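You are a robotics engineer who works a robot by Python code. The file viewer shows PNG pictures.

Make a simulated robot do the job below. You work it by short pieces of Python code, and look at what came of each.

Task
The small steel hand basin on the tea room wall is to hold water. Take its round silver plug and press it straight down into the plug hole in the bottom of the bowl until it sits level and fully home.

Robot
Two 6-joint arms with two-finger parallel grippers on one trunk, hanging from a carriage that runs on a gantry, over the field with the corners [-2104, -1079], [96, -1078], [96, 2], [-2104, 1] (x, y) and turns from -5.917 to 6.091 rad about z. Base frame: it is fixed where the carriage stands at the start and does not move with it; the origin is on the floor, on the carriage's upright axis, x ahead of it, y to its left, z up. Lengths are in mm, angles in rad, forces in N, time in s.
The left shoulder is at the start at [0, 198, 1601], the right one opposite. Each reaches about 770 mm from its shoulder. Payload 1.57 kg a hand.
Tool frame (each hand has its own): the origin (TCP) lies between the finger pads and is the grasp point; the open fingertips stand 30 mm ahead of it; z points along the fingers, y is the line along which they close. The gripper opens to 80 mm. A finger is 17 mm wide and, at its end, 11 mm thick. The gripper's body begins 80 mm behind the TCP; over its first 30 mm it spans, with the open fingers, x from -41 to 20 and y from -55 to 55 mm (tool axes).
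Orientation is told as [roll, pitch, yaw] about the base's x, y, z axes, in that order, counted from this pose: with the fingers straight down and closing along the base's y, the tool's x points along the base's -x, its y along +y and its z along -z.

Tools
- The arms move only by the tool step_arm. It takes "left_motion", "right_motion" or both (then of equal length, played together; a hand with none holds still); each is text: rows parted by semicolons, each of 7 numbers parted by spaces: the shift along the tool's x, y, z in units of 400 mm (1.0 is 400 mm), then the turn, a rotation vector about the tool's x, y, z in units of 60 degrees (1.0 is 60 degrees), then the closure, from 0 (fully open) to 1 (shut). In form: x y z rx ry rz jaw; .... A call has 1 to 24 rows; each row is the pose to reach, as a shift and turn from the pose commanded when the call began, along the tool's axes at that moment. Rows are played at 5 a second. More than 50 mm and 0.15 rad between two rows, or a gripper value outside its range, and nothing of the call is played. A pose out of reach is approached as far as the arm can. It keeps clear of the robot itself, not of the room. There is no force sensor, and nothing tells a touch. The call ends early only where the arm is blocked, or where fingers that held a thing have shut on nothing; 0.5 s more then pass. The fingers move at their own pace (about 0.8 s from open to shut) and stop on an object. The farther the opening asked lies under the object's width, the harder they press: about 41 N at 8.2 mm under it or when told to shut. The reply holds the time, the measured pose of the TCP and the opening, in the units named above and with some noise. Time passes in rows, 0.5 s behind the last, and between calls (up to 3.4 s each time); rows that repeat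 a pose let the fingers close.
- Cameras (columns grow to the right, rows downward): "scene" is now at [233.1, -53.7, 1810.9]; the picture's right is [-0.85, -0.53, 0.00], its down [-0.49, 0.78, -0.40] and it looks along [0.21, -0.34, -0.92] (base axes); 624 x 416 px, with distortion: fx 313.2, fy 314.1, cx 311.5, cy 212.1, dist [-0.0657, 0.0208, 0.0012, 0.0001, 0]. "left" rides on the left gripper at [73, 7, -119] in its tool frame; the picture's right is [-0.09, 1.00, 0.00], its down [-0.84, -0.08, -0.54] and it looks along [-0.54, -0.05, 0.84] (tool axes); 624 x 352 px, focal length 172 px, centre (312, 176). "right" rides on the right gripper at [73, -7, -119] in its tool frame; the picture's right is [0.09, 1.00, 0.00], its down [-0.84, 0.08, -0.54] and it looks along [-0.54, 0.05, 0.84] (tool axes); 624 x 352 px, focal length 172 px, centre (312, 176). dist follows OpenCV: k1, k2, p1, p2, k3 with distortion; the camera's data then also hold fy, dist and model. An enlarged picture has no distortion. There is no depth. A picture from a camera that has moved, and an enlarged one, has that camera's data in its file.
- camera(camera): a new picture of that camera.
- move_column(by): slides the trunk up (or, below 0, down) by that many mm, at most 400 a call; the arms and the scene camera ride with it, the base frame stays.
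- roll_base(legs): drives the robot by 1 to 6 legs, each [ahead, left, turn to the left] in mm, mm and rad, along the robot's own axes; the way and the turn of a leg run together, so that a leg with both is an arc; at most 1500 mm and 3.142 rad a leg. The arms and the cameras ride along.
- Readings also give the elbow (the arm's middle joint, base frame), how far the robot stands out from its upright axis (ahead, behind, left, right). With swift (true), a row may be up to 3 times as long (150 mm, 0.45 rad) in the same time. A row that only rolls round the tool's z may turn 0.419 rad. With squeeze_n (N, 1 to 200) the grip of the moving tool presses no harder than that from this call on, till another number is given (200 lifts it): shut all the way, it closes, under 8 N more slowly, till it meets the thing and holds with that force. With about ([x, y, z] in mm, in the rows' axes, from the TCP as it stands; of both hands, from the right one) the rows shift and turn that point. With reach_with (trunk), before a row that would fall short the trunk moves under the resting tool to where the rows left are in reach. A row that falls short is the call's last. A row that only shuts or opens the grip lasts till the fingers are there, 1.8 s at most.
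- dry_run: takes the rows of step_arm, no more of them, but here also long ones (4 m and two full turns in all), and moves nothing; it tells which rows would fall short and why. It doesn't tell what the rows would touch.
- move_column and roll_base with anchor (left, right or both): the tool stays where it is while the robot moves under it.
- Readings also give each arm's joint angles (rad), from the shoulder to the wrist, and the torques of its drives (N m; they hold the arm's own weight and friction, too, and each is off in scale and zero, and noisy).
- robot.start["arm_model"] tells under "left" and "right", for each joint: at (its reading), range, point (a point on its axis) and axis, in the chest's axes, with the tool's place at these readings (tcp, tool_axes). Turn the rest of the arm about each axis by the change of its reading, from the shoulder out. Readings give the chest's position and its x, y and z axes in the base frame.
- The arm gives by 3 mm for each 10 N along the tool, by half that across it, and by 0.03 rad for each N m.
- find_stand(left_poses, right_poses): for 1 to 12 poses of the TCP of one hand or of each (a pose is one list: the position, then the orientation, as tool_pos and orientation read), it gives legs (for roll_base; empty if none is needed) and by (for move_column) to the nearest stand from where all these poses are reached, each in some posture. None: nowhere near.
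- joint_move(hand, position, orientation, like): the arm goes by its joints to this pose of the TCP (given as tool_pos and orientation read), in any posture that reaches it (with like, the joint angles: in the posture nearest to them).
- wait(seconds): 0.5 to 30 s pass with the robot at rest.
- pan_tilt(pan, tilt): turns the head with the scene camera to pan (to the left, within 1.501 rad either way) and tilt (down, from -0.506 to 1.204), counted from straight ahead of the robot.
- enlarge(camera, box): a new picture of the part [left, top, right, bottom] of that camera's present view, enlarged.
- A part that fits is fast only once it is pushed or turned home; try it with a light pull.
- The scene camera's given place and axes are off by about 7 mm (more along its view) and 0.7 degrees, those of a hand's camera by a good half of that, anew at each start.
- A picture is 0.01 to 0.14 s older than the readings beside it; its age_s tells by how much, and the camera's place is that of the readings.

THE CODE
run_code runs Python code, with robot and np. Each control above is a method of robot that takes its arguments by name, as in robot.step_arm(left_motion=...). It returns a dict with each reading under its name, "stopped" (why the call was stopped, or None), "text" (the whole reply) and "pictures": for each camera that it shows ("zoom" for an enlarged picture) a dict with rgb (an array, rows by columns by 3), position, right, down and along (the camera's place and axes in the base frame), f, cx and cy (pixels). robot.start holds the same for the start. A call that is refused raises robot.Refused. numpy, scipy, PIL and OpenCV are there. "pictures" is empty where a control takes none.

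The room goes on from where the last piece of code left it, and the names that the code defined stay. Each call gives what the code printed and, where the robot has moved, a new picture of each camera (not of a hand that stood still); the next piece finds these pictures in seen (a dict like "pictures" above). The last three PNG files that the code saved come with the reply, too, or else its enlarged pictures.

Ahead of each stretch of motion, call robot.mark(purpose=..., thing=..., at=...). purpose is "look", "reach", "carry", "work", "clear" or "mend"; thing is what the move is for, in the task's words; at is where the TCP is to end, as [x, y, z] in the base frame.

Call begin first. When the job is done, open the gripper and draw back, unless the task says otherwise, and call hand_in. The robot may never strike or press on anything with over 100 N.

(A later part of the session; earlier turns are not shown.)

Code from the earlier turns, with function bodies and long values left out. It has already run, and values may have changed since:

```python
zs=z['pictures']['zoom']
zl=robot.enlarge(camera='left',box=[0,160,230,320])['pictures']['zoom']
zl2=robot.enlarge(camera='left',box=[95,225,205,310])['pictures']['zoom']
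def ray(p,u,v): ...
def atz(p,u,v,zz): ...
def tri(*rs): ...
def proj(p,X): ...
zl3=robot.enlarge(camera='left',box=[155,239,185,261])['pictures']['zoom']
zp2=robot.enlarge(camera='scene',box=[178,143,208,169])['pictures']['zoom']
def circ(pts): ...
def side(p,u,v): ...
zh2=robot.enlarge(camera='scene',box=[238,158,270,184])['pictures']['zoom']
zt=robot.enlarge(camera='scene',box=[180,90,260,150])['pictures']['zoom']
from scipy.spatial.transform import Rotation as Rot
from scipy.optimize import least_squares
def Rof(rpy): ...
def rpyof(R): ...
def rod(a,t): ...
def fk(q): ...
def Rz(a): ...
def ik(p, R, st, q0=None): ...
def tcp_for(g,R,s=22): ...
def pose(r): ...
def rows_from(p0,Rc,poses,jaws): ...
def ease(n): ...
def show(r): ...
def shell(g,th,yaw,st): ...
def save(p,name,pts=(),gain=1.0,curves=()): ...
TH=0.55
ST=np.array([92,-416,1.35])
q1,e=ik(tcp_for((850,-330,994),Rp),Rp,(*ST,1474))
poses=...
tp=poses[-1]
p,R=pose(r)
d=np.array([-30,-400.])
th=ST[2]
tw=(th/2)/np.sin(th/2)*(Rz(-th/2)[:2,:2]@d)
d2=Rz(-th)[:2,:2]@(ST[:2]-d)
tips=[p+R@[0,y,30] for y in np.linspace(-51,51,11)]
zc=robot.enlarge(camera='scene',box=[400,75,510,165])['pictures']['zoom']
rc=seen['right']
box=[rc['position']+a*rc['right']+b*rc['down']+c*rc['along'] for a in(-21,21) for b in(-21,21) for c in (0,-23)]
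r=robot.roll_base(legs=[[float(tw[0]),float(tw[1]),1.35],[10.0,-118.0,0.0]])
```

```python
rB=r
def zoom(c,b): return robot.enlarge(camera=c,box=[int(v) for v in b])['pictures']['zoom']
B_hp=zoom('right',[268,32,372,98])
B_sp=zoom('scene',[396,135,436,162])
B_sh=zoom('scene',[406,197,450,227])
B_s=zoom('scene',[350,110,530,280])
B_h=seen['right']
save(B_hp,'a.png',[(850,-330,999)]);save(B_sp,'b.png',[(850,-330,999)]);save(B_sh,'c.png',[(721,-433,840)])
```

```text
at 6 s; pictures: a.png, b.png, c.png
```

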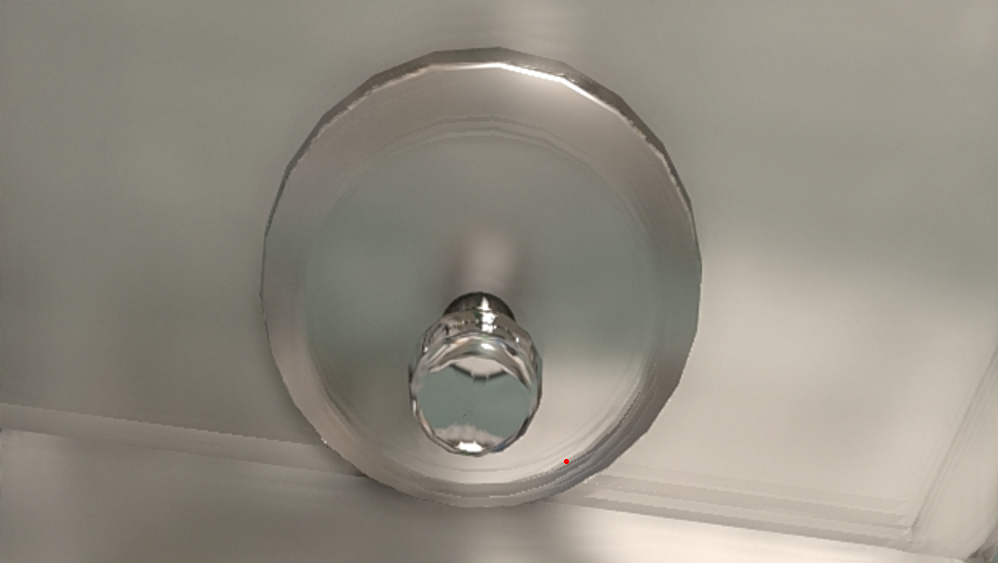

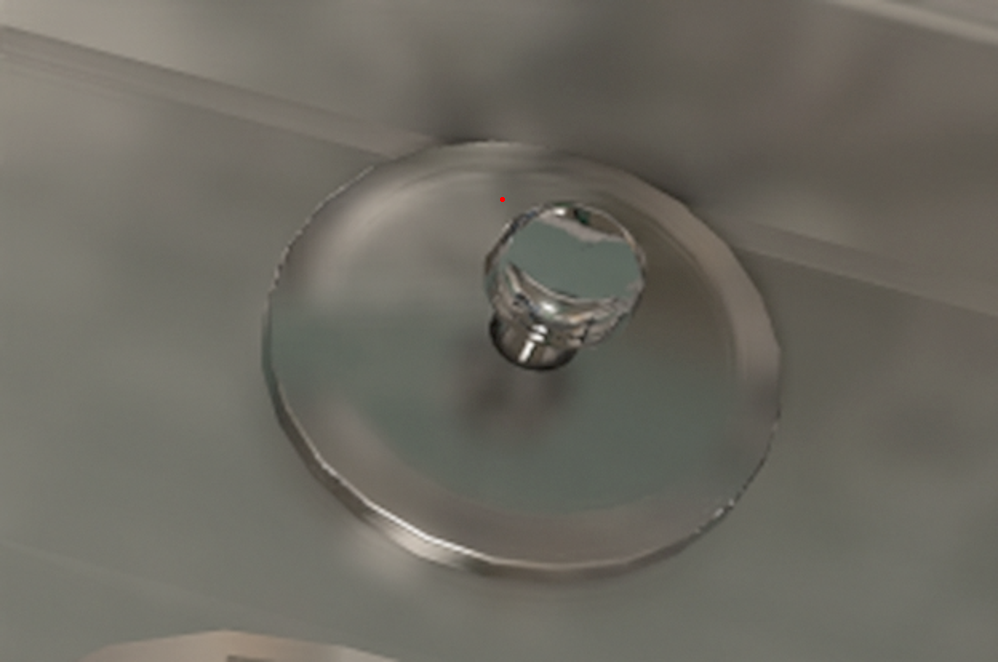

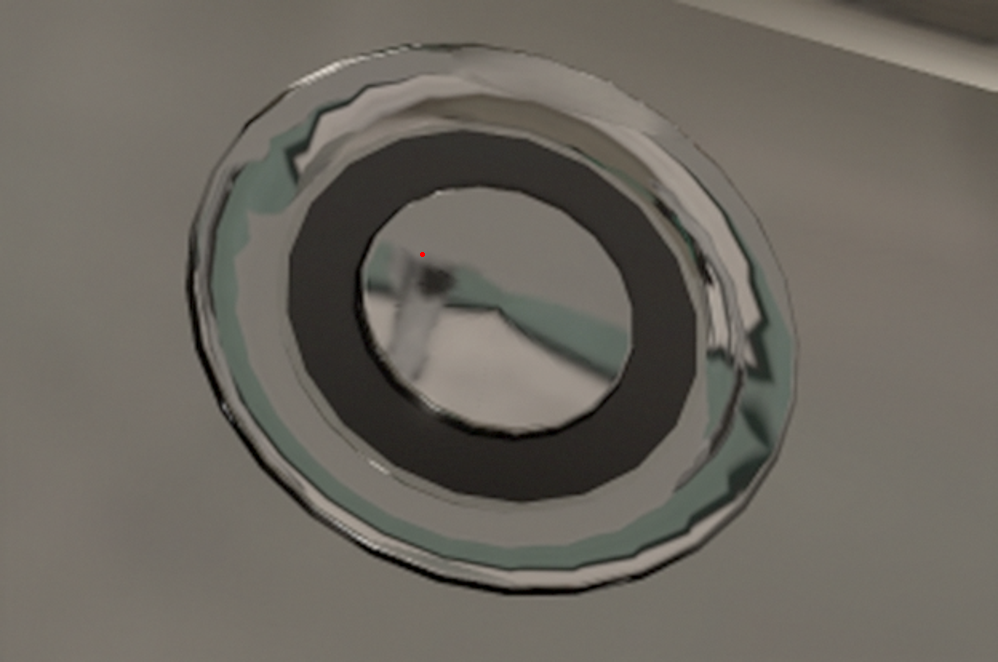

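```python
pB,RB=pose(rB)
B_f1=zoom('right',[200,130,300,190]);B_f2=zoom('right',[310,138,410,198])
tp_=[pB+RB@[x,y,30] for x in(-8.5,8.5) for y in(-51,-40,40,51)]
save(B_f1,'a.png',tp_);save(B_f2,'b.png',tp_);save(B_s,'c.png',[])
K=lambda u,v:((u+0.5)/1.6-0.5,(v+0.5)/1.6-0.5)
print(tri(ray(B_hp,*K(475,397)),ray(zl3,443,247),ray(zp2,297,116),ray(B_sp,*K(572,258))))
print(tri(ray(B_hp,*K(475,397)),ray(zl3,443,247)))
print(tri(ray(zp2,297,116),ray(B_sp,*K(572,258))),tri(ray(zh2,303,196),ray(B_sh,*K(498,308))))
print(B_s['position'],B_h['position'],RB.T@(B_h['position']-pB))
```

```text
(array([ 849.556, -338.79 ,  994.615]), [7.2, 3.3, 8.7, 3.1])
(array([ 848.361, -341.785,  995.549]), [4.7, 4.7])
(array([ 901.381, -352.562,  929.652]), [1.3, 1.3]) (array([ 762.176, -466.899,  757.361]), [1.3, 1.3])
[ 186.9 -202.9 1810.9] [ 702.6 -356.6 1203.1] [  73.456   -7.304 -120.261]
at 6 s; pictures: a.png, b.png, c.png
```

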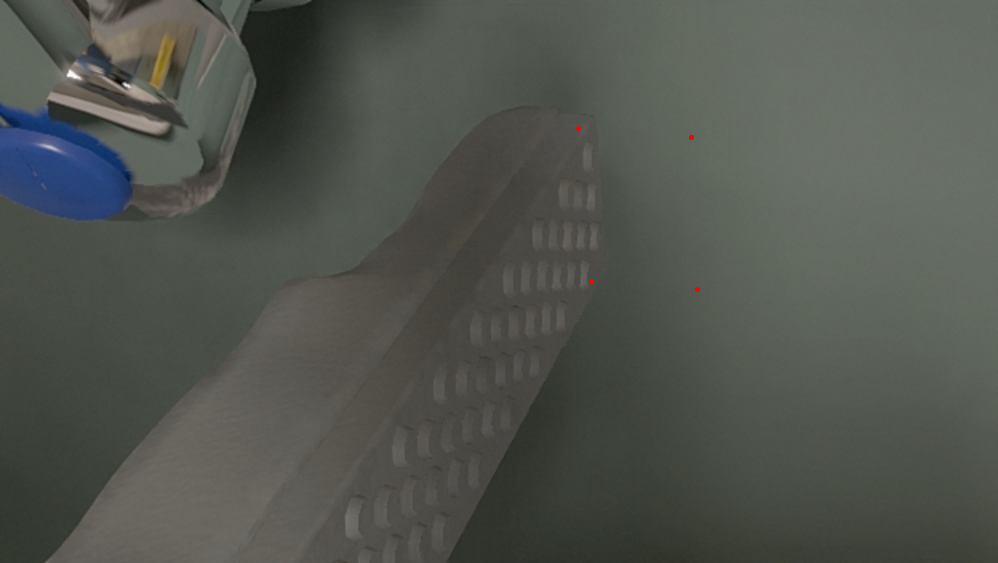

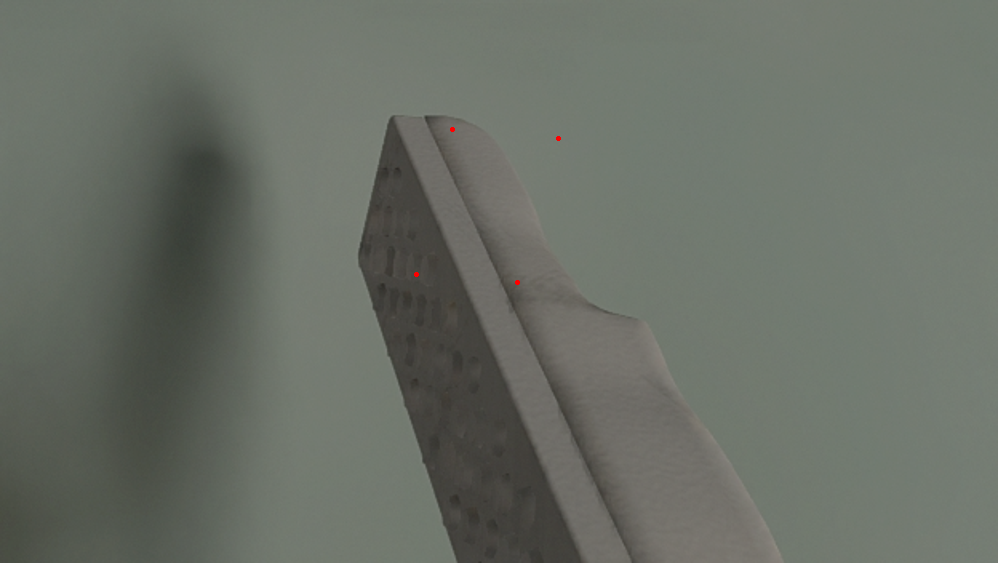

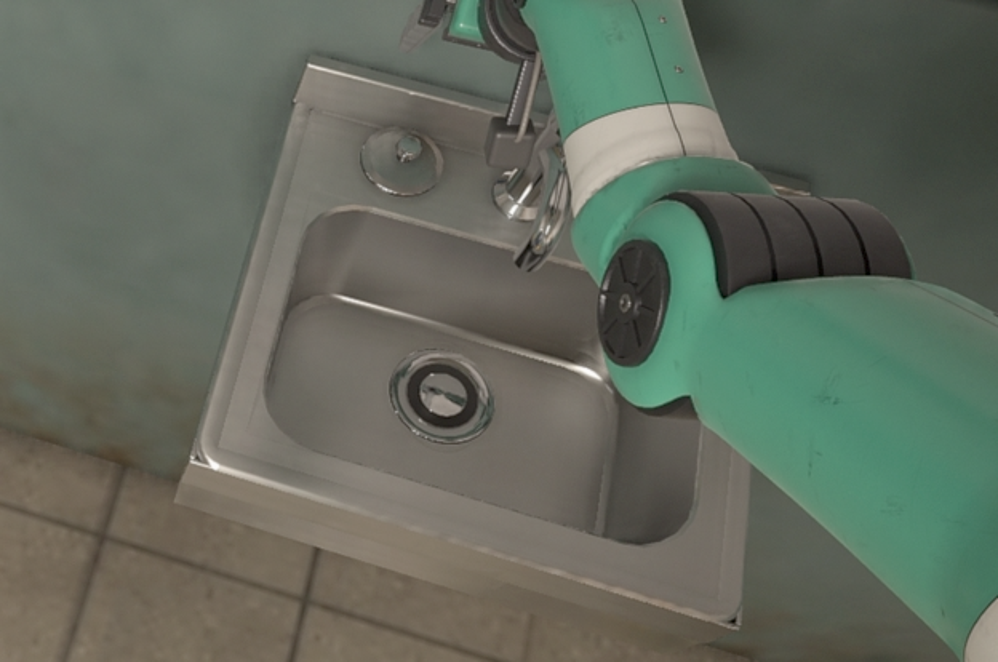

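```python
B_g1=zoom('right',[120,215,280,305]);B_g2=zoom('right',[300,222,460,312]);B_t=zoom('right',[60,0,400,192])
save(B_g1,'a.png');save(B_g2,'b.png');save(B_t,'c.png')
```

```text
at 6 s; pictures: a.png, b.png, c.png
```

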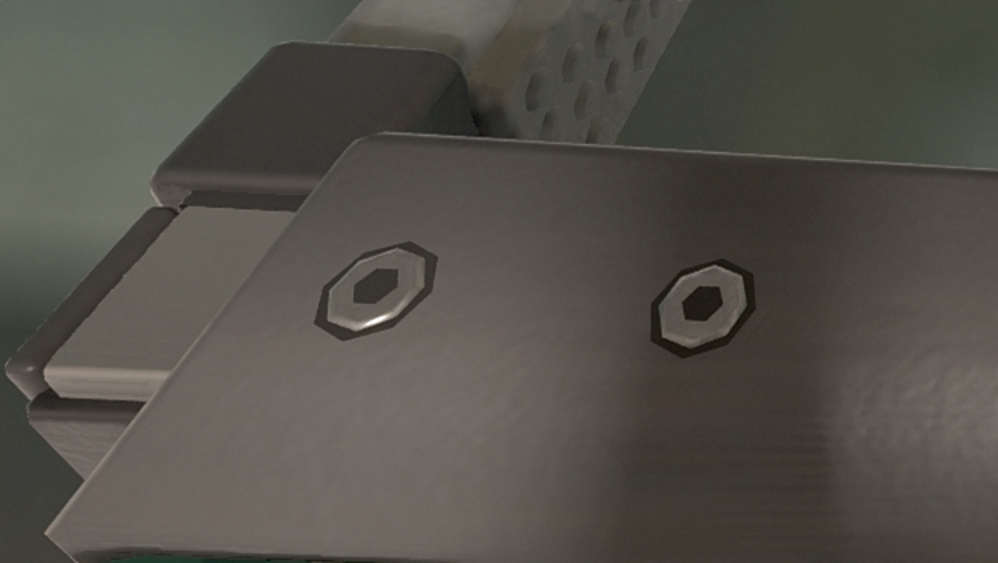

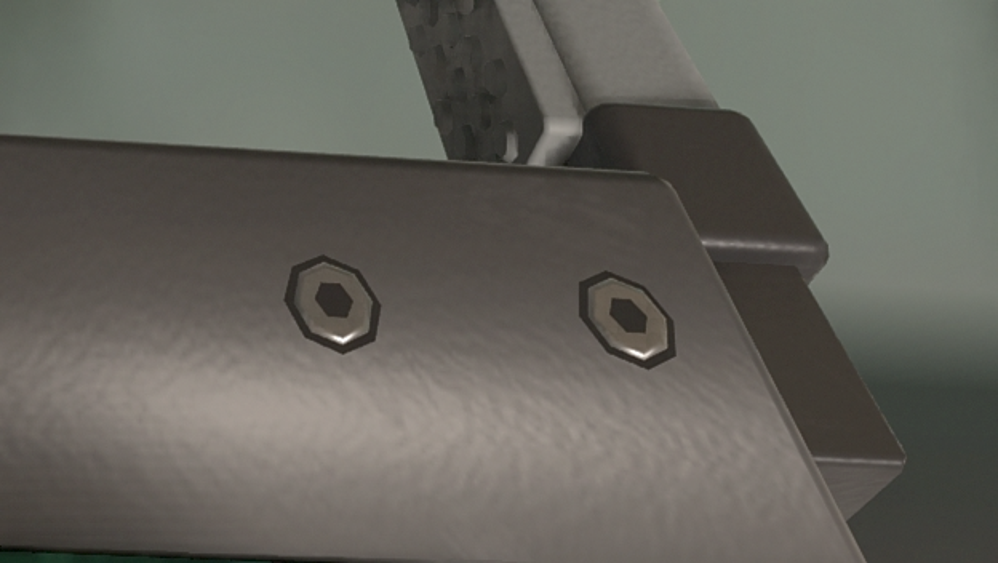

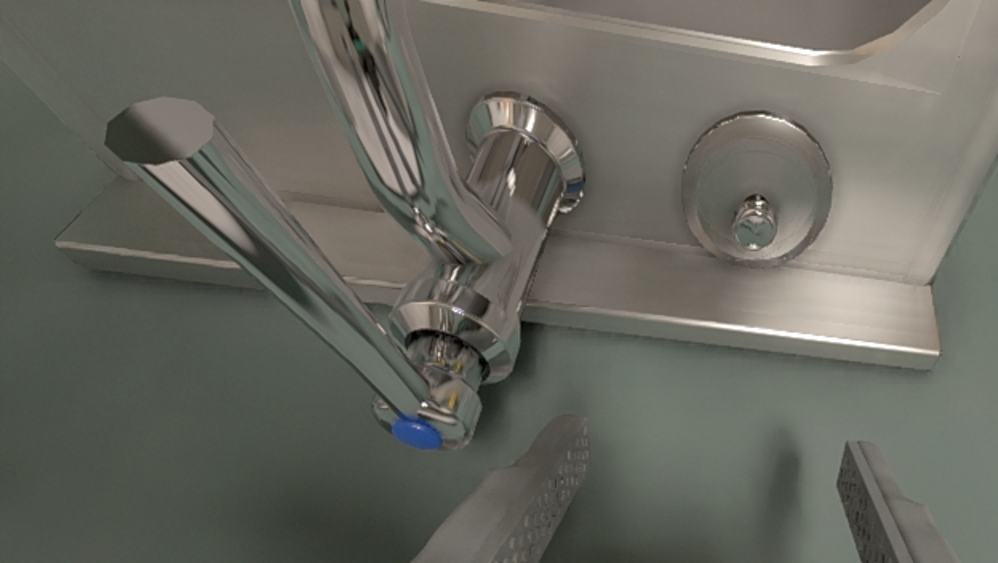

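```python
B_l=zoom('left',[240,135,400,225]);B_sf=zoom('scene',[410,92,462,127])
pL=np.array(rB['left_tool_pos']);RL=Rof(rB['left_orientation'])
save(B_l,'a.png',[pL+RL@[x,y,30] for x in(-8.5,8.5) for y in(-40,40)],gain=1.3);save(B_sf,'b.png',[pB+RB@[x,y,30] for x in(-8.5,8.5) for y in(40,51)],gain=1.6)
```

```text
at 6 s; pictures: a.png, b.png
```

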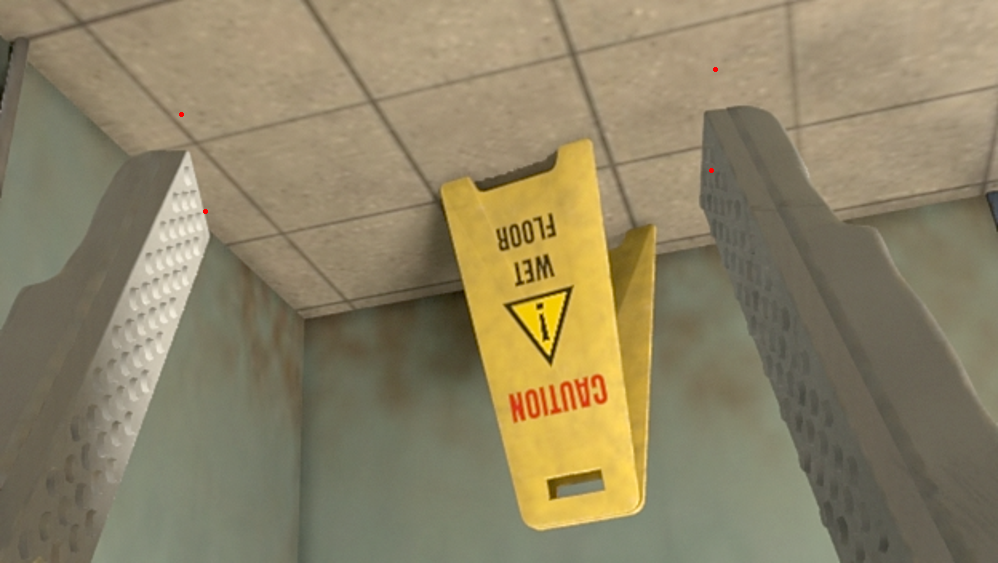

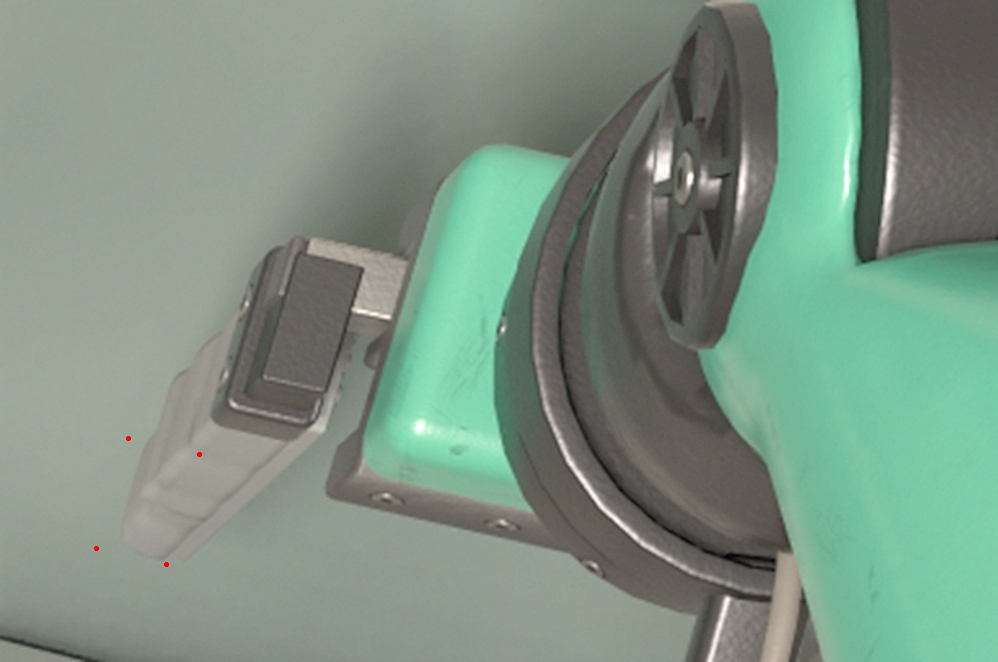

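```python
def corr(p,c):
    M=np.c_[p['right'],p['down'],p['along']]
    U,_,Vt=np.linalg.svd(M);M=U@Vt
    M2=M@Rot.from_rotvec(c[3:]).as_matrix()
    q=dict(p);q['position']=p['position']+M@c[:3];q['right'],q['down'],q['along']=M2.T;return q
def toolcam(p,pt,Rt):
    q=dict(p);q['position']=Rt.T@(p['position']-pt)
    for k in('right','down','along'):q[k]=Rt.T@p[k]
    return q
NOM={'right':toolcam(robot.start['pictures']['right'],np.array([315.7,-429.6,999.4]),Rof([0,0,0])),
     'left':toolcam(robot.start['pictures']['left'],np.array([320.6,199.3,999.1]),Rof([0,-0.5,0]))}
for k in NOM: print({a:NOM[k][a] for a in('position','right','down','along')})
def intool(p,h):
    q=dict(p)
    for k in('position','right','down','along'):q[k]=NOM[h][k]
    return q
# observations: (camera, picture, point name or function, u, v, sigma in rad)
OBS=[]
def ob(c,p,n,uv,sg): OBS.append((c,p,n,uv,sg))
L0=robot.start['pictures']['left']
for p_,x,y,uv in ((B_f1,8.5,-40,(592,116)),(B_f1,-8.5,-40,(603,268)),(B_f2,8.5,40,(392,117)),(B_f2,-8.5,40,(359,261))):
    ob('right',intool(p_,'right'),(lambda P,x=x,y=y:np.array([x,y,30.])+P['tipd']*[1,np.sign(y),1]),K(*uv),0.002)
for x,y,uv in ((8.5,-40,(188,151)),(-8.5,-40,(209,241)),(8.5,40,(705,111)),(-8.5,40,(700,205))):
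    ob('left',intool(B_l,'left'),(lambda P,x=x,y=y:np.array([x,y,30.])+P['tipd']*[1,np.sign(y),1]),K(*uv),0.002)
for p_,n,sg,uv in ((B_g1,'s1',-1,(376,290)),(B_g1,'s2',-1,(703,308)),(B_g2,'s2',1,(333,304)),(B_g2,'s1',1,(628,320))):
    ob('right',intool(p_,'right'),(lambda P,n=n,sg=sg:P[n]*[1,sg,1]),K(*uv),0.002)
for n,sg,uv in (('s1',-1,(217,277)),('s2',-1,(256,275)),('s2',1,(357,271)),('s1',1,(400,269))):
    ob('left',intool(L0,'left'),(lambda P,n=n,sg=sg:P[n]*[1,sg,1]),uv,0.006)
ob('scene',B_sf,lambda P:pB+RB@P['s1'],K(386,498),0.002);ob('scene',B_sf,lambda P:pB+RB@P['s2'],K(502,524),0.002)
ob('scene',B_sf,lambda P:pB+RB@([8.5,40,30]+P['tipd']),K(186,564),0.002)
for c,p_,uv,sg in (('right',B_hp,K(475,397),.004),('left',zl3,(443,247),.002),('scene',zp2,(297,116),.0015),('scene',B_sp,K(572,258),.0015)): ob(c,p_,'knob',uv,sg)
for c,p_,uv,sg in (('right',B_t,K(416,433),.006),('left',zl2,(259,289),.002),('scene',zt,(186,76),.0015)): ob(c,p_,'tap',uv,sg)
for c,p_,uv,sg in (('right',B_t,K(160,131),.008),('left',zl2,(141,307),.002),('scene',zt,(343,158),.0015)): ob(c,p_,'lever',uv,sg)
for c,p_,uv,sg in (('right',B_t,K(55,241),.004),('left',zl2,(145,162),.003),('scene',zs,(305,29),.003)): ob(c,p_,'bsR',uv,sg)
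for c,p_,uv,sg in (('right',B_t,K(940,352),.005),('scene',B_s,K(308,64),.003),('scene',zs,(106,231),.003)): ob(c,p_,'bsL',uv,sg)
for c,p_,uv,sg in (('left',zl,(259,148),.004),('scene',B_s,K(192,459),.003),('scene',zs,(341,384),.004)): ob(c,p_,'cFL',uv,sg)
for c,p_,uv,sg in (('left',zl2,(205,146),.003),('scene',B_s,K(527,261),.004),('scene',zt,(410,322),.003)): ob(c,p_,'spout',uv,sg)
ob('scene',zh2,'drain',(303,196),.001);ob('scene',B_sh,'drain',K(498,308),.001)
P0={'tipd':[0,0,0],'s1':[20,35,-65],'s2':[20,20,-65],'knob':[850,-335,998],'tap':[848,-435,1118],'lever':[763,-435,1118],'bsR':[888,-635,1016],'bsL':[888,-235,1016],'cFL':[539,-239,970],'spout':[754,-432,1017],'drain':[721,-433,840]}
EXTRA=[lambda P:P['tipd']/[0.5,0.5,1.0]]
def solve(verbose=True):
    names=list(P0);cams=['scene','right','left']
    def un(x): return {c:x[6*i:6*i+6]*[1,1,1,1e-3,1e-3,1e-3] for i,c in enumerate(cams)},{n:x[18+3*i:21+3*i] for i,n in enumerate(names)}
    def res(x):
        C,P=un(x);o=[]
        for c,p,n,uv,sg in OBS:
            X=n(P) if callable(n) else P[n]
            q=corr(p,C[c]);oo,dd=ray(q,*uv);v=X-oo;v/=np.linalg.norm(v)
            o.append((v-dd)/sg)
        for c in cams:
            o.append(C[c]/(np.array([5,5,8,.009,.009,.009]) if c=='scene' else np.array([3,3,5,.006,.006,.006])))
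        for f in EXTRA:o.append(np.atleast_1d(f(P)))
        return np.concatenate(o)
    x0=np.r_[np.zeros(18),np.concatenate([P0[n] for n in names])].astype(float)
    s_=least_squares(res,x0);C,P=un(s_.x);sd=np.sqrt(np.diag(np.linalg.pinv(s_.jac.T@s_.jac)));_,S=un(sd)
    if verbose:
        print('cost',s_.cost,np.linalg.norm(s_.fun[:3*len(OBS)].reshape(-1,3),axis=1).round(1))
        for c in C:print(c,C[c][:3].round(1),np.degrees(C[c][3:]).round(2))
        for n in P:print(n,P[n].round(1),S[n].round(1))
    return C,P
C,P=solve()
```

```text
{'position': array([  73.1,   -7.2, -119.2]), 'right': array([0.092, 0.996, 0.001]), 'down': array([-0.837,  0.078, -0.541]), 'along': array([-0.539,  0.049,  0.841])}
{'position': array([  73.626,    7.8  , -119.075]), 'right': array([-0.092,  0.996,  0.002]), 'down': array([-0.837, -0.076, -0.542]), 'along': array([-0.539, -0.051,  0.841])}
cost 12.568863386466113 [0.8 1.1 1.1 0.8 0.6 0.3 0.3 0.5 0.2 0.  0.1 0.1 0.3 0.3 0.2 0.1 0.1 0.2
 0.2 0.2 0.2 0.1 0.3 0.2 0.1 0.3 0.2 0.4 0.3 0.2 0.2 0.2 0.3 0.3 0.4 0.2
 0.2 0.4 0.  0.2 0.2 0.  0. ]
scene [ 0.7 -2.4 16.9] [0.17 0.08 0.06]
right [7.4 1.3 4.1] [-0.02  0.18 -0.18]
left [-0.8 -5.4 -5.8] [ 0.1   0.14 -0.27]
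tipd [-0.2  0.4 -0.2] [0.5 0.3 1. ]
s1 [ 18.5  33.5 -87.6] [1.7 1.  1.6]
s2 [ 18.5  18.3 -87.6] [1.8 0.6 1.6]
knob [ 846.8 -337.2  996. ] [2.1 0.9 2.4]
tap [ 845.6 -438.4 1115.8] [3.2 2.1 2.4]
lever [ 760.8 -438.6 1117.6] [2.2 2.1 2.4]
bsR [ 882.1 -636.4 1014.8] [4.1 5.3 3.8]
bsL [ 882.7 -239.4 1015.8] [3.9 1.9 4.2]
cFL [ 538.3 -240.   968. ] [2.3 2.2 2.9]
spout [ 754.4 -437.3 1014.9] [3.5 3.  3.4]
drain [ 719.  -440.7  841.5] [ 8.1  5.2 16.2]
at 6 s; pictures: none, as the robot has not moved
```

```python
STB=(80.4,-418.5,1.3293)
print(shell((847,-337,991),TH,0.05,STB),shell((718,-439,855),TH,0.68,STB),shell((718,-439,855),TH,0.62,STB))
robot.mark(purpose='reach',thing='round silver plug',at=[835,-338,1010])
r=robot.move_column(by=-116);show(r);rC=r
C_hp=zoom('right',[230,70,400,200]);C_h=robot.camera(camera='right')['pictures']['right']
save(corr(C_hp,C['right']),'a.png',[P['knob']])
```

```text
(1456, 1484, 28) (1440, 1480, 40) (1436, 1484, 48)
{'stopped': None, 't': 8.3, 'right_tool_pos': [827.6, -347.7, 1024.0], 'right_orientation': [-0.003, -0.548, 0.03], 'right_opening': 79.8, 'right_joint angles': [1.072, 0.702, 0.0, 0.761, -0.148, -0.932, 0.284], 'right_joint torques': [-0.31, 12.91, -0.2, 3.83, -0.23, 0.54, 0.0], 'robot x, y, heading': [80.8, -419.0, 1.326], 'chest position': [80.3, -416.9, 1484.5]}
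at 8 s; pictures: scene, right, left, a.png
```

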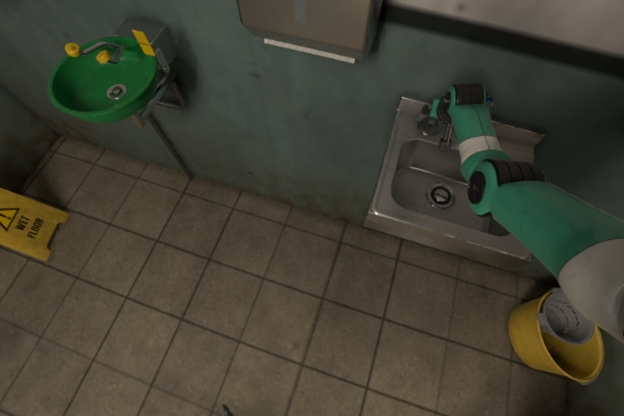

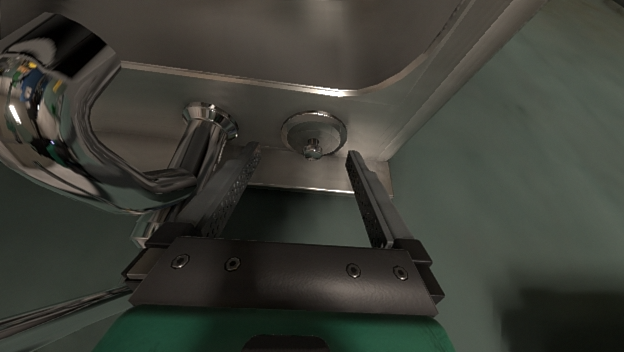

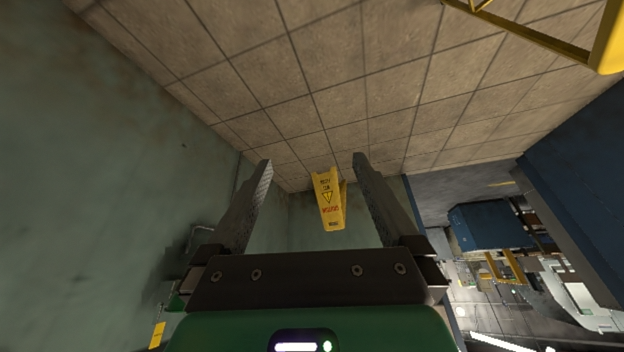

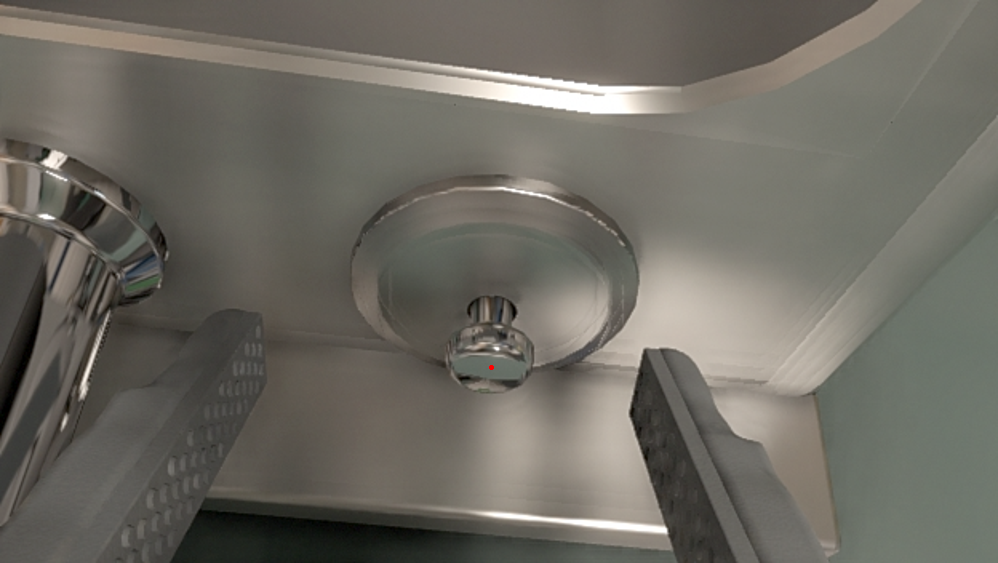

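```python
C_hp2=zoom('right',[270,106,360,164]);C_sh=zoom('scene',[419,181,465,212])
def ring(c,r,n=48): 
    a=np.arange(n)*2*np.pi/n;return [np.array(c,float)+[r*np.cos(t),r*np.sin(t),0] for t in a]
kx,ky,kz=P['knob']
cur=[ring((kx,ky,972),34),ring((kx,ky,968),34),ring((kx,ky,976),5,12),ring((kx,ky,994),10,16),ring((kx,ky,988),10,16)]
save(corr(C_hp2,C['right']),'a.png',[P['knob']],curves=cur);save(corr(B_hp,C['right']),'b.png',[P['knob']],curves=cur)
save(corr(C_sh,C['scene']),'c.png',[P['drain']],curves=[ring(P['drain'],46),ring(P['drain'],34)])
```

```text
at 8 s; pictures: a.png, b.png, c.png
```

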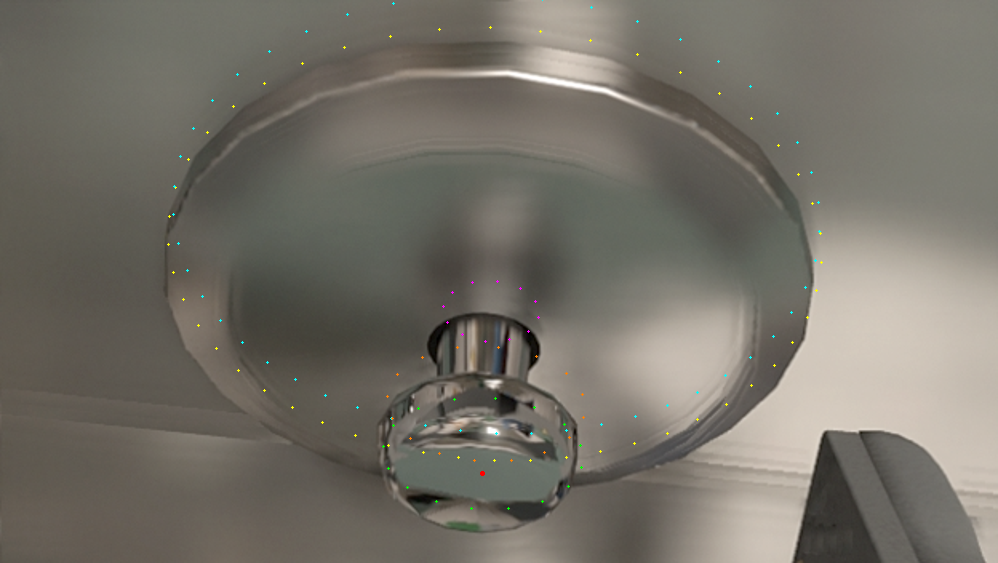

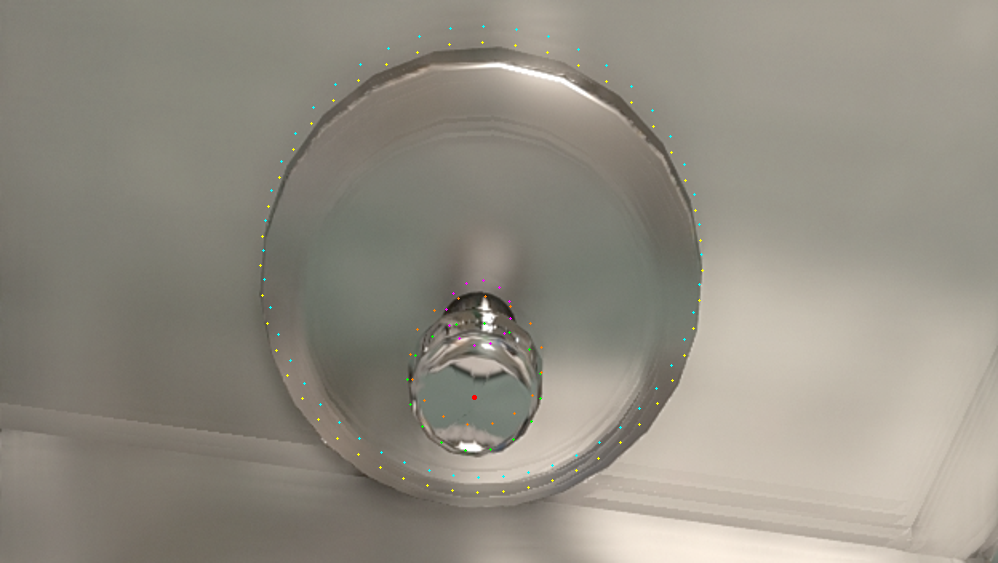

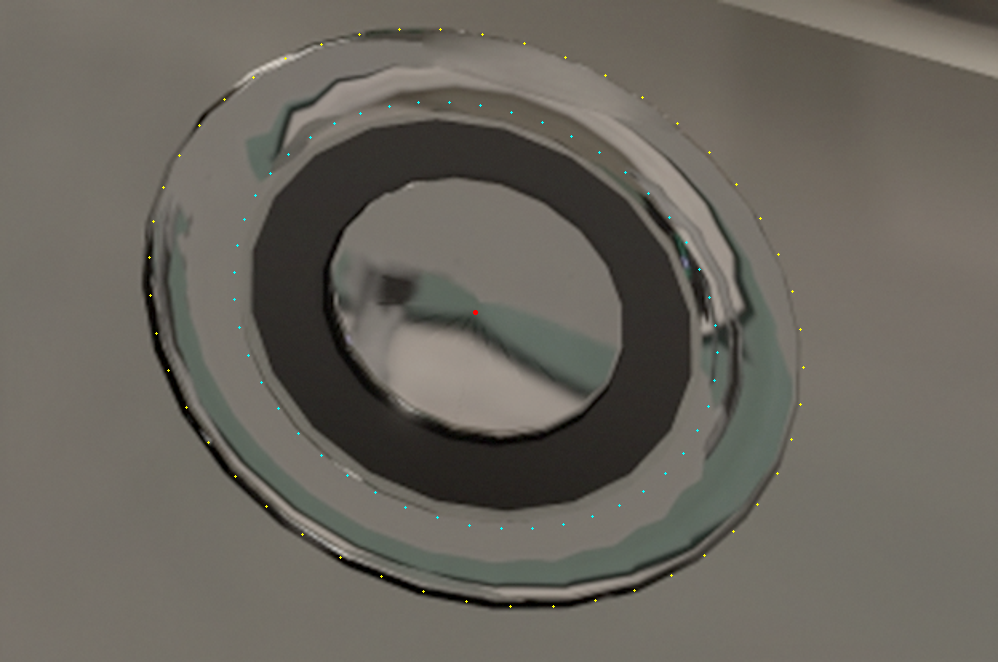

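```python
rimC=[(405,75),(510,73),(605,87),(692,120),(757,165),(800,222),(318,95),(245,130),(195,180),(170,300),(195,358),(240,410),(310,450),(808,320),(770,385),(710,442),(650,468)]
rimB=[(430,66),(505,64),(570,80),(625,112),(668,160),(693,220),(365,88),(315,128),(280,185),(262,300),(280,380),(325,445),(390,490),(470,506),(545,497),(605,470),(660,420),(695,345)]
def fitring(views,x0,rfix=None):
    def res(x):
        rr=x[3] if rfix is None else rfix
        return np.array([np.linalg.norm(atz(p,*K(*uv),x[2])[:2]-x[:2])-rr for p,uvs in views for uv in uvs])
    s_=least_squares(res,x0);return s_.x,s_.fun.std()
cC=corr(C_hp2,C['right']);cB=corr(B_hp,C['right'])
print(fitring([(cC,rimC),(cB,rimB)],[847,-337,976,34]))
print('stem foot',tri(ray(cC,*K(484,346)),ray(cB,*K(479,326))))
print('knob top',tri(ray(cC,*K(477,474)),ray(cB,*K(475,397))))
ob('right',C_hp2,'knob',K(477,474),0.005);ob('scene',C_sh,'drain',K(476,312),.001)
C,P=solve()
pC,RC=pose(rC)
print('knob in tool',RC.T@(P['knob']-pC), 'cam in tool',RC.T@(C_hp2['position']-pC),RC.T@(C_hp['position']-pC),RC.T@(C_h['position']-pC))
cl=corr(zl3,C['left']);D=P['knob']
for n,u,v in [('knob top',443,248),('knob bot',450,204),('stem base',463,160),('disc L top',292,135),('disc L bot',296,120)]: print(n,side(cl,u,v))
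```

```text
(array([ 846.249, -337.457,  976.919,   33.641]), np.float64(0.40284719909275496))
stem foot (array([ 845.07 , -337.53 ,  981.698]), [0.3, 0.3])
knob top (array([ 846.433, -337.392,  996.277]), [0.3, 0.3])
cost 12.665969378687516 [0.9 1.1 1.1 0.8 0.6 0.3 0.4 0.5 0.2 0.  0.1 0.1 0.3 0.3 0.2 0.1 0.1 0.2
 0.2 0.4 0.2 0.  0.2 0.2 0.1 0.2 0.1 0.4 0.3 0.2 0.2 0.2 0.3 0.3 0.4 0.2
 0.3 0.4 0.  0.2 0.2 0.  0.  0.3 0.1]
scene [ 0.5 -2.2 16.9] [0.18 0.09 0.08]
right [7.3 1.3 4.1] [-0.02  0.19 -0.18]
left [-0.8 -5.4 -5.8] [ 0.1   0.14 -0.27]
tipd [-0.2  0.4 -0.2] [0.5 0.3 0.9]
s1 [ 18.5  33.4 -87.6] [1.7 0.9 1.6]
s2 [ 18.5  18.3 -87.6] [1.8 0.6 1.6]
knob [ 846.9 -337.4  995.9] [1.9 0.6 1.8]
tap [ 845.7 -438.5 1115.8] [3.1 2.  2.3]
lever [ 760.8 -438.7 1117.6] [2.1 2.  2.2]
bsR [ 882.2 -636.6 1014.7] [4.  5.1 3.7]
bsL [ 882.6 -239.5 1015.9] [3.9 1.9 4.1]
cFL [ 538.4 -240.1  968. ] [2.3 2.2 2.8]
spout [ 754.4 -437.4 1014.8] [3.4 3.  3.2]
drain [ 718.7 -440.7  842.1] [ 6.   3.7 11.2]
knob in tool [-2.083  9.795 34.145] cam in tool [  72.956   -6.133 -118.905] [  72.956   -6.133 -118.905] [  72.956   -6.133 -118.905]
knob top [  0.4 996.1]
knob bot [ -0.8 986.8]
stem base [ -0.9 977.3]
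disc L top [-34.2 972.9]
disc L bot [-34.4 969.7]
at 8 s; pictures: none, as the robot has not moved
```

```python
G=np.array([846.6,-337.4,991.5])
for th in (0.55,0.57,0.58,0.6):
    Rg=Rof([0,-th,0.06]);print(th,ik(tcp_for(G,Rg,24),Rg,(*STB,1485.0))[0])
print('now',ik(pC,RC,(*STB,1485.0))[0],rC['right_joint angles'])
TH=0.58;Rg=Rof([0,-TH,0.06]);pg=tcp_for(G,Rg,24)
from scipy.spatial.transform import Slerp
def line(p0,Ra,p1,Rb,ts):
    sl=Slerp([0,1],Rot.from_matrix([Ra,Rb]));return [(p0+(p1-p0)*t,sl(min(t,1)).as_matrix()) for t in ts]
pCm=np.array([827.7,-346.8,1023.6])
ps=line(pCm,RC,pg,Rg,ease(4))
rowsG=rows_from(pCm,RC,ps,[0.12,0.28,0.42,0.55])
print(pg,robot.dry_run(right_motion=rowsG)['text'])
```

```text
0.55 [ 1.062  0.802  0.     0.499 -0.155 -0.767  0.289]
0.57 [ 1.06   0.769  0.     0.557 -0.161 -0.772  0.292]
0.58 [ 1.06   0.754  0.     0.581 -0.164 -0.772  0.294]
0.6 [ 1.058  0.728  0.     0.622 -0.172 -0.768  0.3  ]
now [ 1.07   0.704  0.     0.755 -0.152 -0.928  0.288] [1.072, 0.702, 0.0, 0.761, -0.148, -0.932, 0.284]
[ 833.471 -338.189 1011.575] every row is in reach
at 8 s; pictures: scene
```

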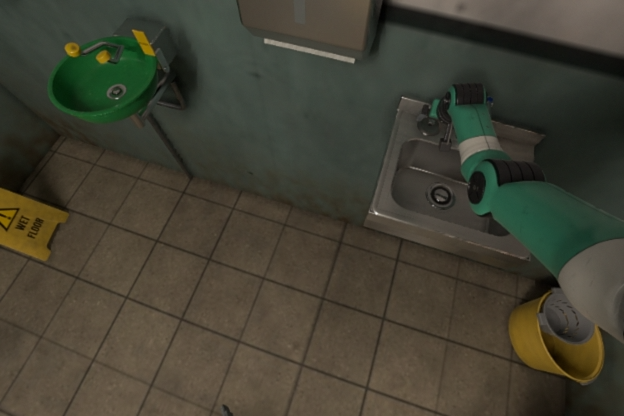

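```python
robot.mark(purpose='reach',thing='round silver plug',at=[round(float(v)) for v in pg])
r=robot.step_arm(right_motion=rowsG);show(r);rD=r
D_h=zoom('right',[255,100,365,185]);D_s=zoom('scene',[405,108,455,146])
save(corr(D_h,C['right']),'a.png',[P['knob']]);save(corr(D_s,C['scene']),'b.png',[P['knob']],gain=1.3)
pD,RD=pose(r);print(RD.T@(G-pD))
```

```text
{'stopped': None, 't': 9.8, 'right_tool_pos': [833.6, -337.7, 1012.1], 'right_orientation': [-0.003, -0.577, 0.058], 'right_opening': 36.0, 'right_joint angles': [1.061, 0.761, 0.0, 0.567, -0.168, -0.771, 0.297], 'right_joint torques': [0.24, 12.31, -0.13, 4.01, -0.05, 0.43, -0.1], 'robot x, y, heading': [80.8, -419.0, 1.326], 'chest position': [80.2, -416.9, 1484.7]}
[ 0.346 -0.381 24.355]
at 10 s; pictures: scene, right, a.png, b.png
```

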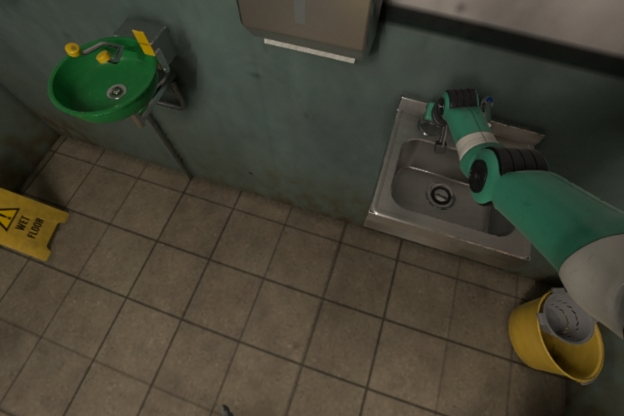

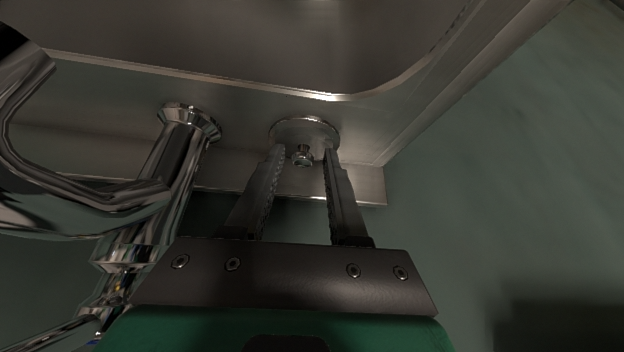

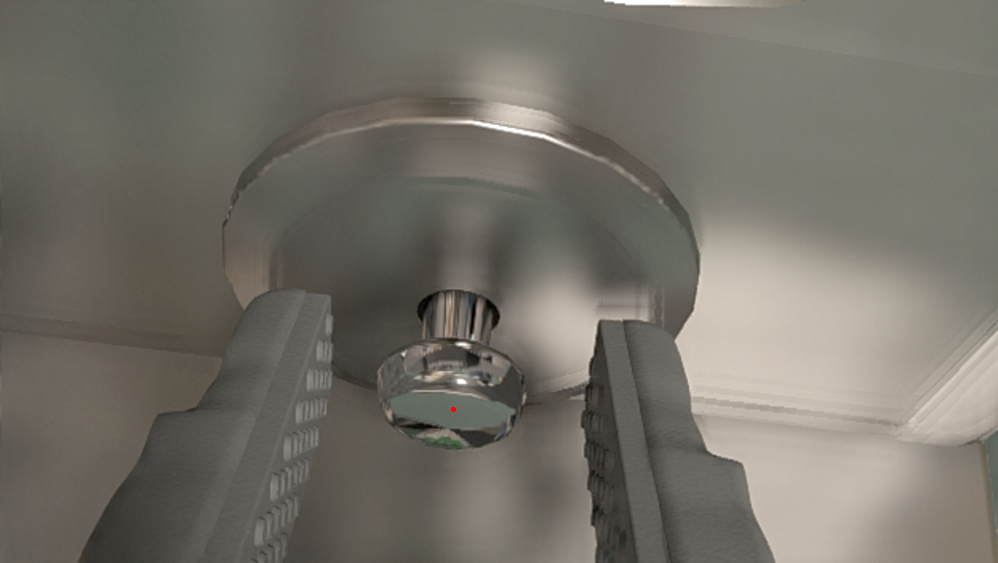

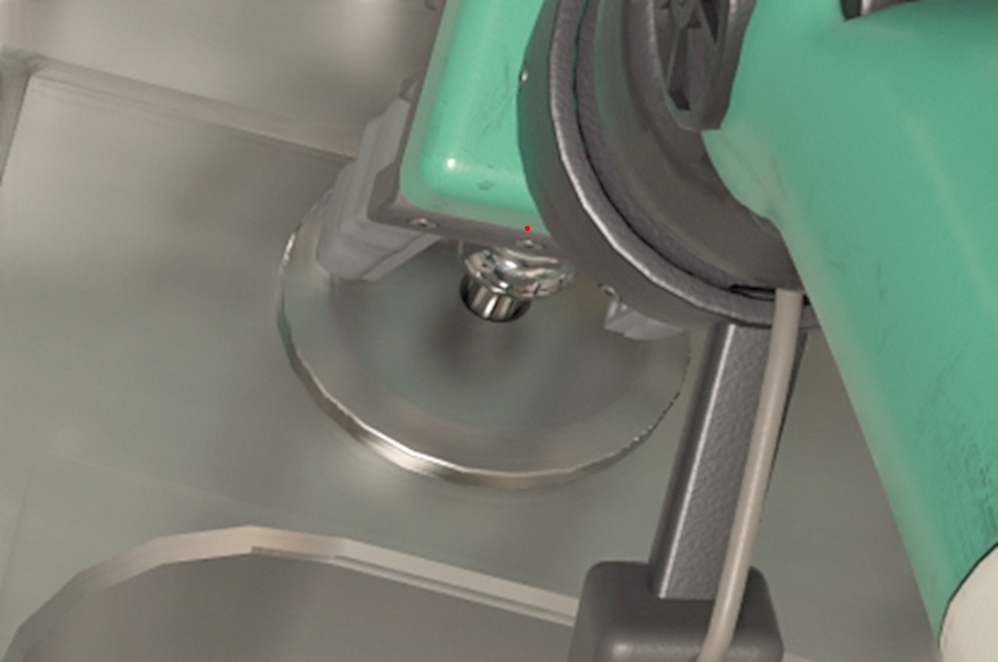

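```python
r=robot.step_arm(right_motion='0 0 0 0 0 0 1');show(r);rE=r
E_h=zoom('right',[255,100,365,185]);save(corr(E_h,C['right']),'a.png',[P['knob']])
def aty(p,u,v,y):
    o,d=ray(p,u,v);return o+d*(y-o[1])/d[1]
cl2=corr(zl2,C['left'])
print('spout',[aty(cl2,u,v,-438).round() for u,v in [(205,146),(190,190),(200,205),(250,208),(295,185)]])
cs=corr(B_s,C['scene'])
print('rim',[atz(cs,*K(u,v),968).round() for u,v in [(450,231),(283,320),(450,492),(700,460),(290,440),(660,541),(685,522)]])
```

```text
{'stopped': None, 't': 10.5, 'right_tool_pos': [833.5, -338.0, 1012.2], 'right_orientation': [-0.001, -0.582, 0.058], 'right_opening': 19.3, 'right_joint angles': [1.061, 0.747, 0.0, 0.592, -0.168, -0.773, 0.297], 'right_joint torques': [-0.35, 12.95, -0.1, 3.59, 0.02, 0.49, -0.11], 'robot x, y, heading': [80.8, -419.0, 1.326], 'chest position': [80.3, -416.9, 1484.8]}
spout [array([ 755., -438., 1015.]), array([ 758., -438., 1045.]), array([ 770., -438., 1055.]), array([ 810., -438., 1058.]), array([ 842., -438., 1041.])]
rim [array([ 796., -389.,  968.]), array([ 674., -278.,  968.]), array([ 573., -427.,  968.]), array([ 657., -600.,  968.]), array([ 576., -306.,  968.]), array([ 583., -578.,  968.]), array([ 604., -594.,  968.])]
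at 11 s; pictures: scene, right, a.png
```

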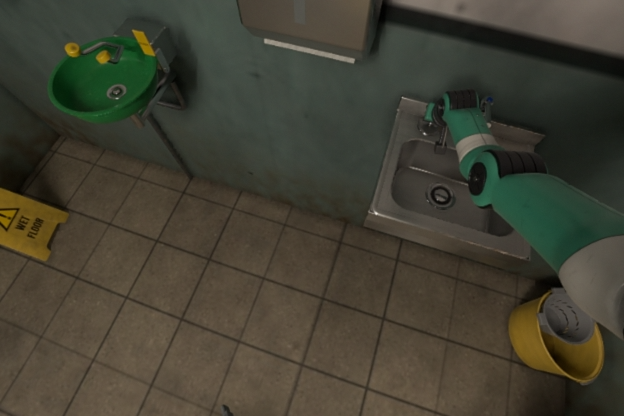

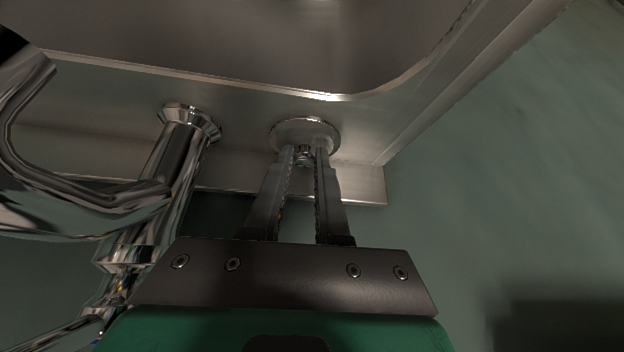

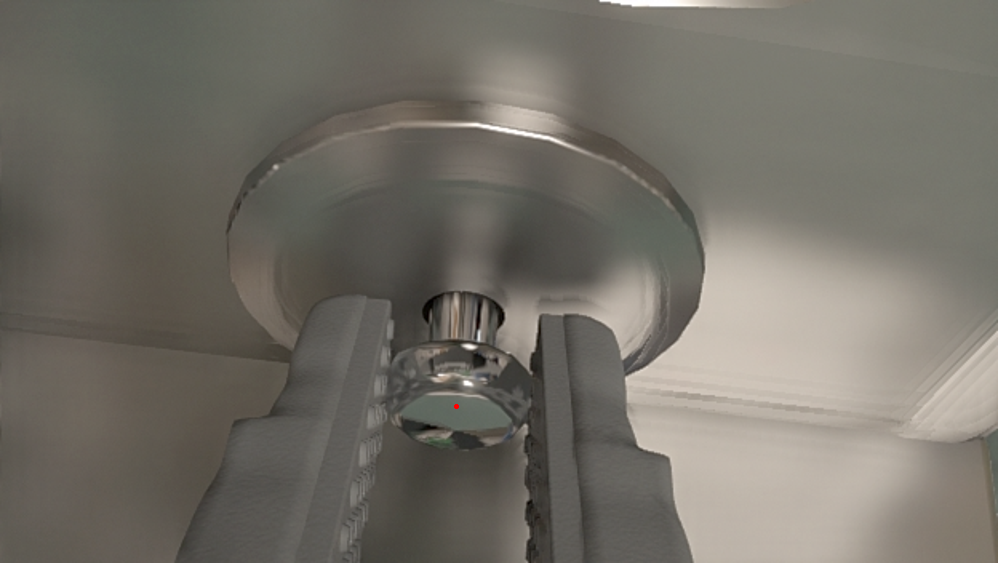

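```python
def seg(a,b,n=12): return np.linspace(a,b,n)
TAP=[(seg((846,-438,970),(846,-438,1112)),21),(seg((842,-438,1041),(810,-438,1058)),13),(seg((810,-438,1058),(770,-438,1055)),13),(seg((770,-438,1055),(757,-438,1042)),13),(seg((757,-438,1042),(754,-438,1020)),13),(seg((846,-438,1108),(763,-438,1118)),8)]
def boxd(X,lo,hi): return np.linalg.norm(np.maximum(0,np.maximum(np.array(lo)-X,X-np.array(hi))),axis=1)
def clear(g,R):
    p=tcp_for(g,R,24);out={}
    for pts,rr in TAP:
        X=(pts-p)@R
        dd={'fing':boxd(X,(-10,-25,-80),(10,25,30)),'body':boxd(X,(-45,-50,-140),(22,50,-80)),'wrist':boxd(X,(-38,-42,-260),(38,42,-130)),'cam':boxd(X,(30,-15,-150),(100,15,-105))}
        Y=pts-g;dd['plug']=np.hypot(np.maximum(0,np.hypot(Y[:,0],Y[:,1])-34),np.maximum(0,np.maximum(-24-Y[:,2],Y[:,2]+11)))
        for k,v in dd.items(): out[k]=min(out.get(k,1e9),int(v.min()-rr))
    return out
def shell2(xy,yaw,th=0.58):
    R=Rof([0,-th,yaw]);ok=[]
    for dz in range(440,700,2):
        q,e=ik(tcp_for((*xy,1000),R,24),R,(*STB,1000+dz))
        if e<0.01 and q[3]>0.38 and q[5]>-0.955: ok.append(dz)
    return (ok[0],ok[-1]) if ok else None
for xy,yaw in (((846.6,-337.4),0.06),((840,-337),0.06),((835,-337),0.06),((800,-340),0.1),((760,-350),0.2),((725,-372),0.35),((705,-400),0.5),((703,-425),0.65),((712,-438),0.72),((718,-440),0.68),((718,-440),0.72),((718,-440),0.76)):
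    print(xy,yaw,shell2(xy,yaw))
```

```text
(846.6, -337.4) 0.06 (466, 504)
(840, -337) 0.06 (472, 514)
(835, -337) 0.06 (478, 520)
(800, -340) 0.1 (504, 564)
(760, -350) 0.2 (528, 608)
(725, -372) 0.35 (544, 640)
(705, -400) 0.5 (564, 650)
(703, -425) 0.65 (584, 642)
(712, -438) 0.72 (590, 628)
(718, -440) 0.68 (584, 626)
(718, -440) 0.72 (586, 622)
(718, -440) 0.76 (590, 618)
at 11 s; pictures: none, as the robot has not moved
```

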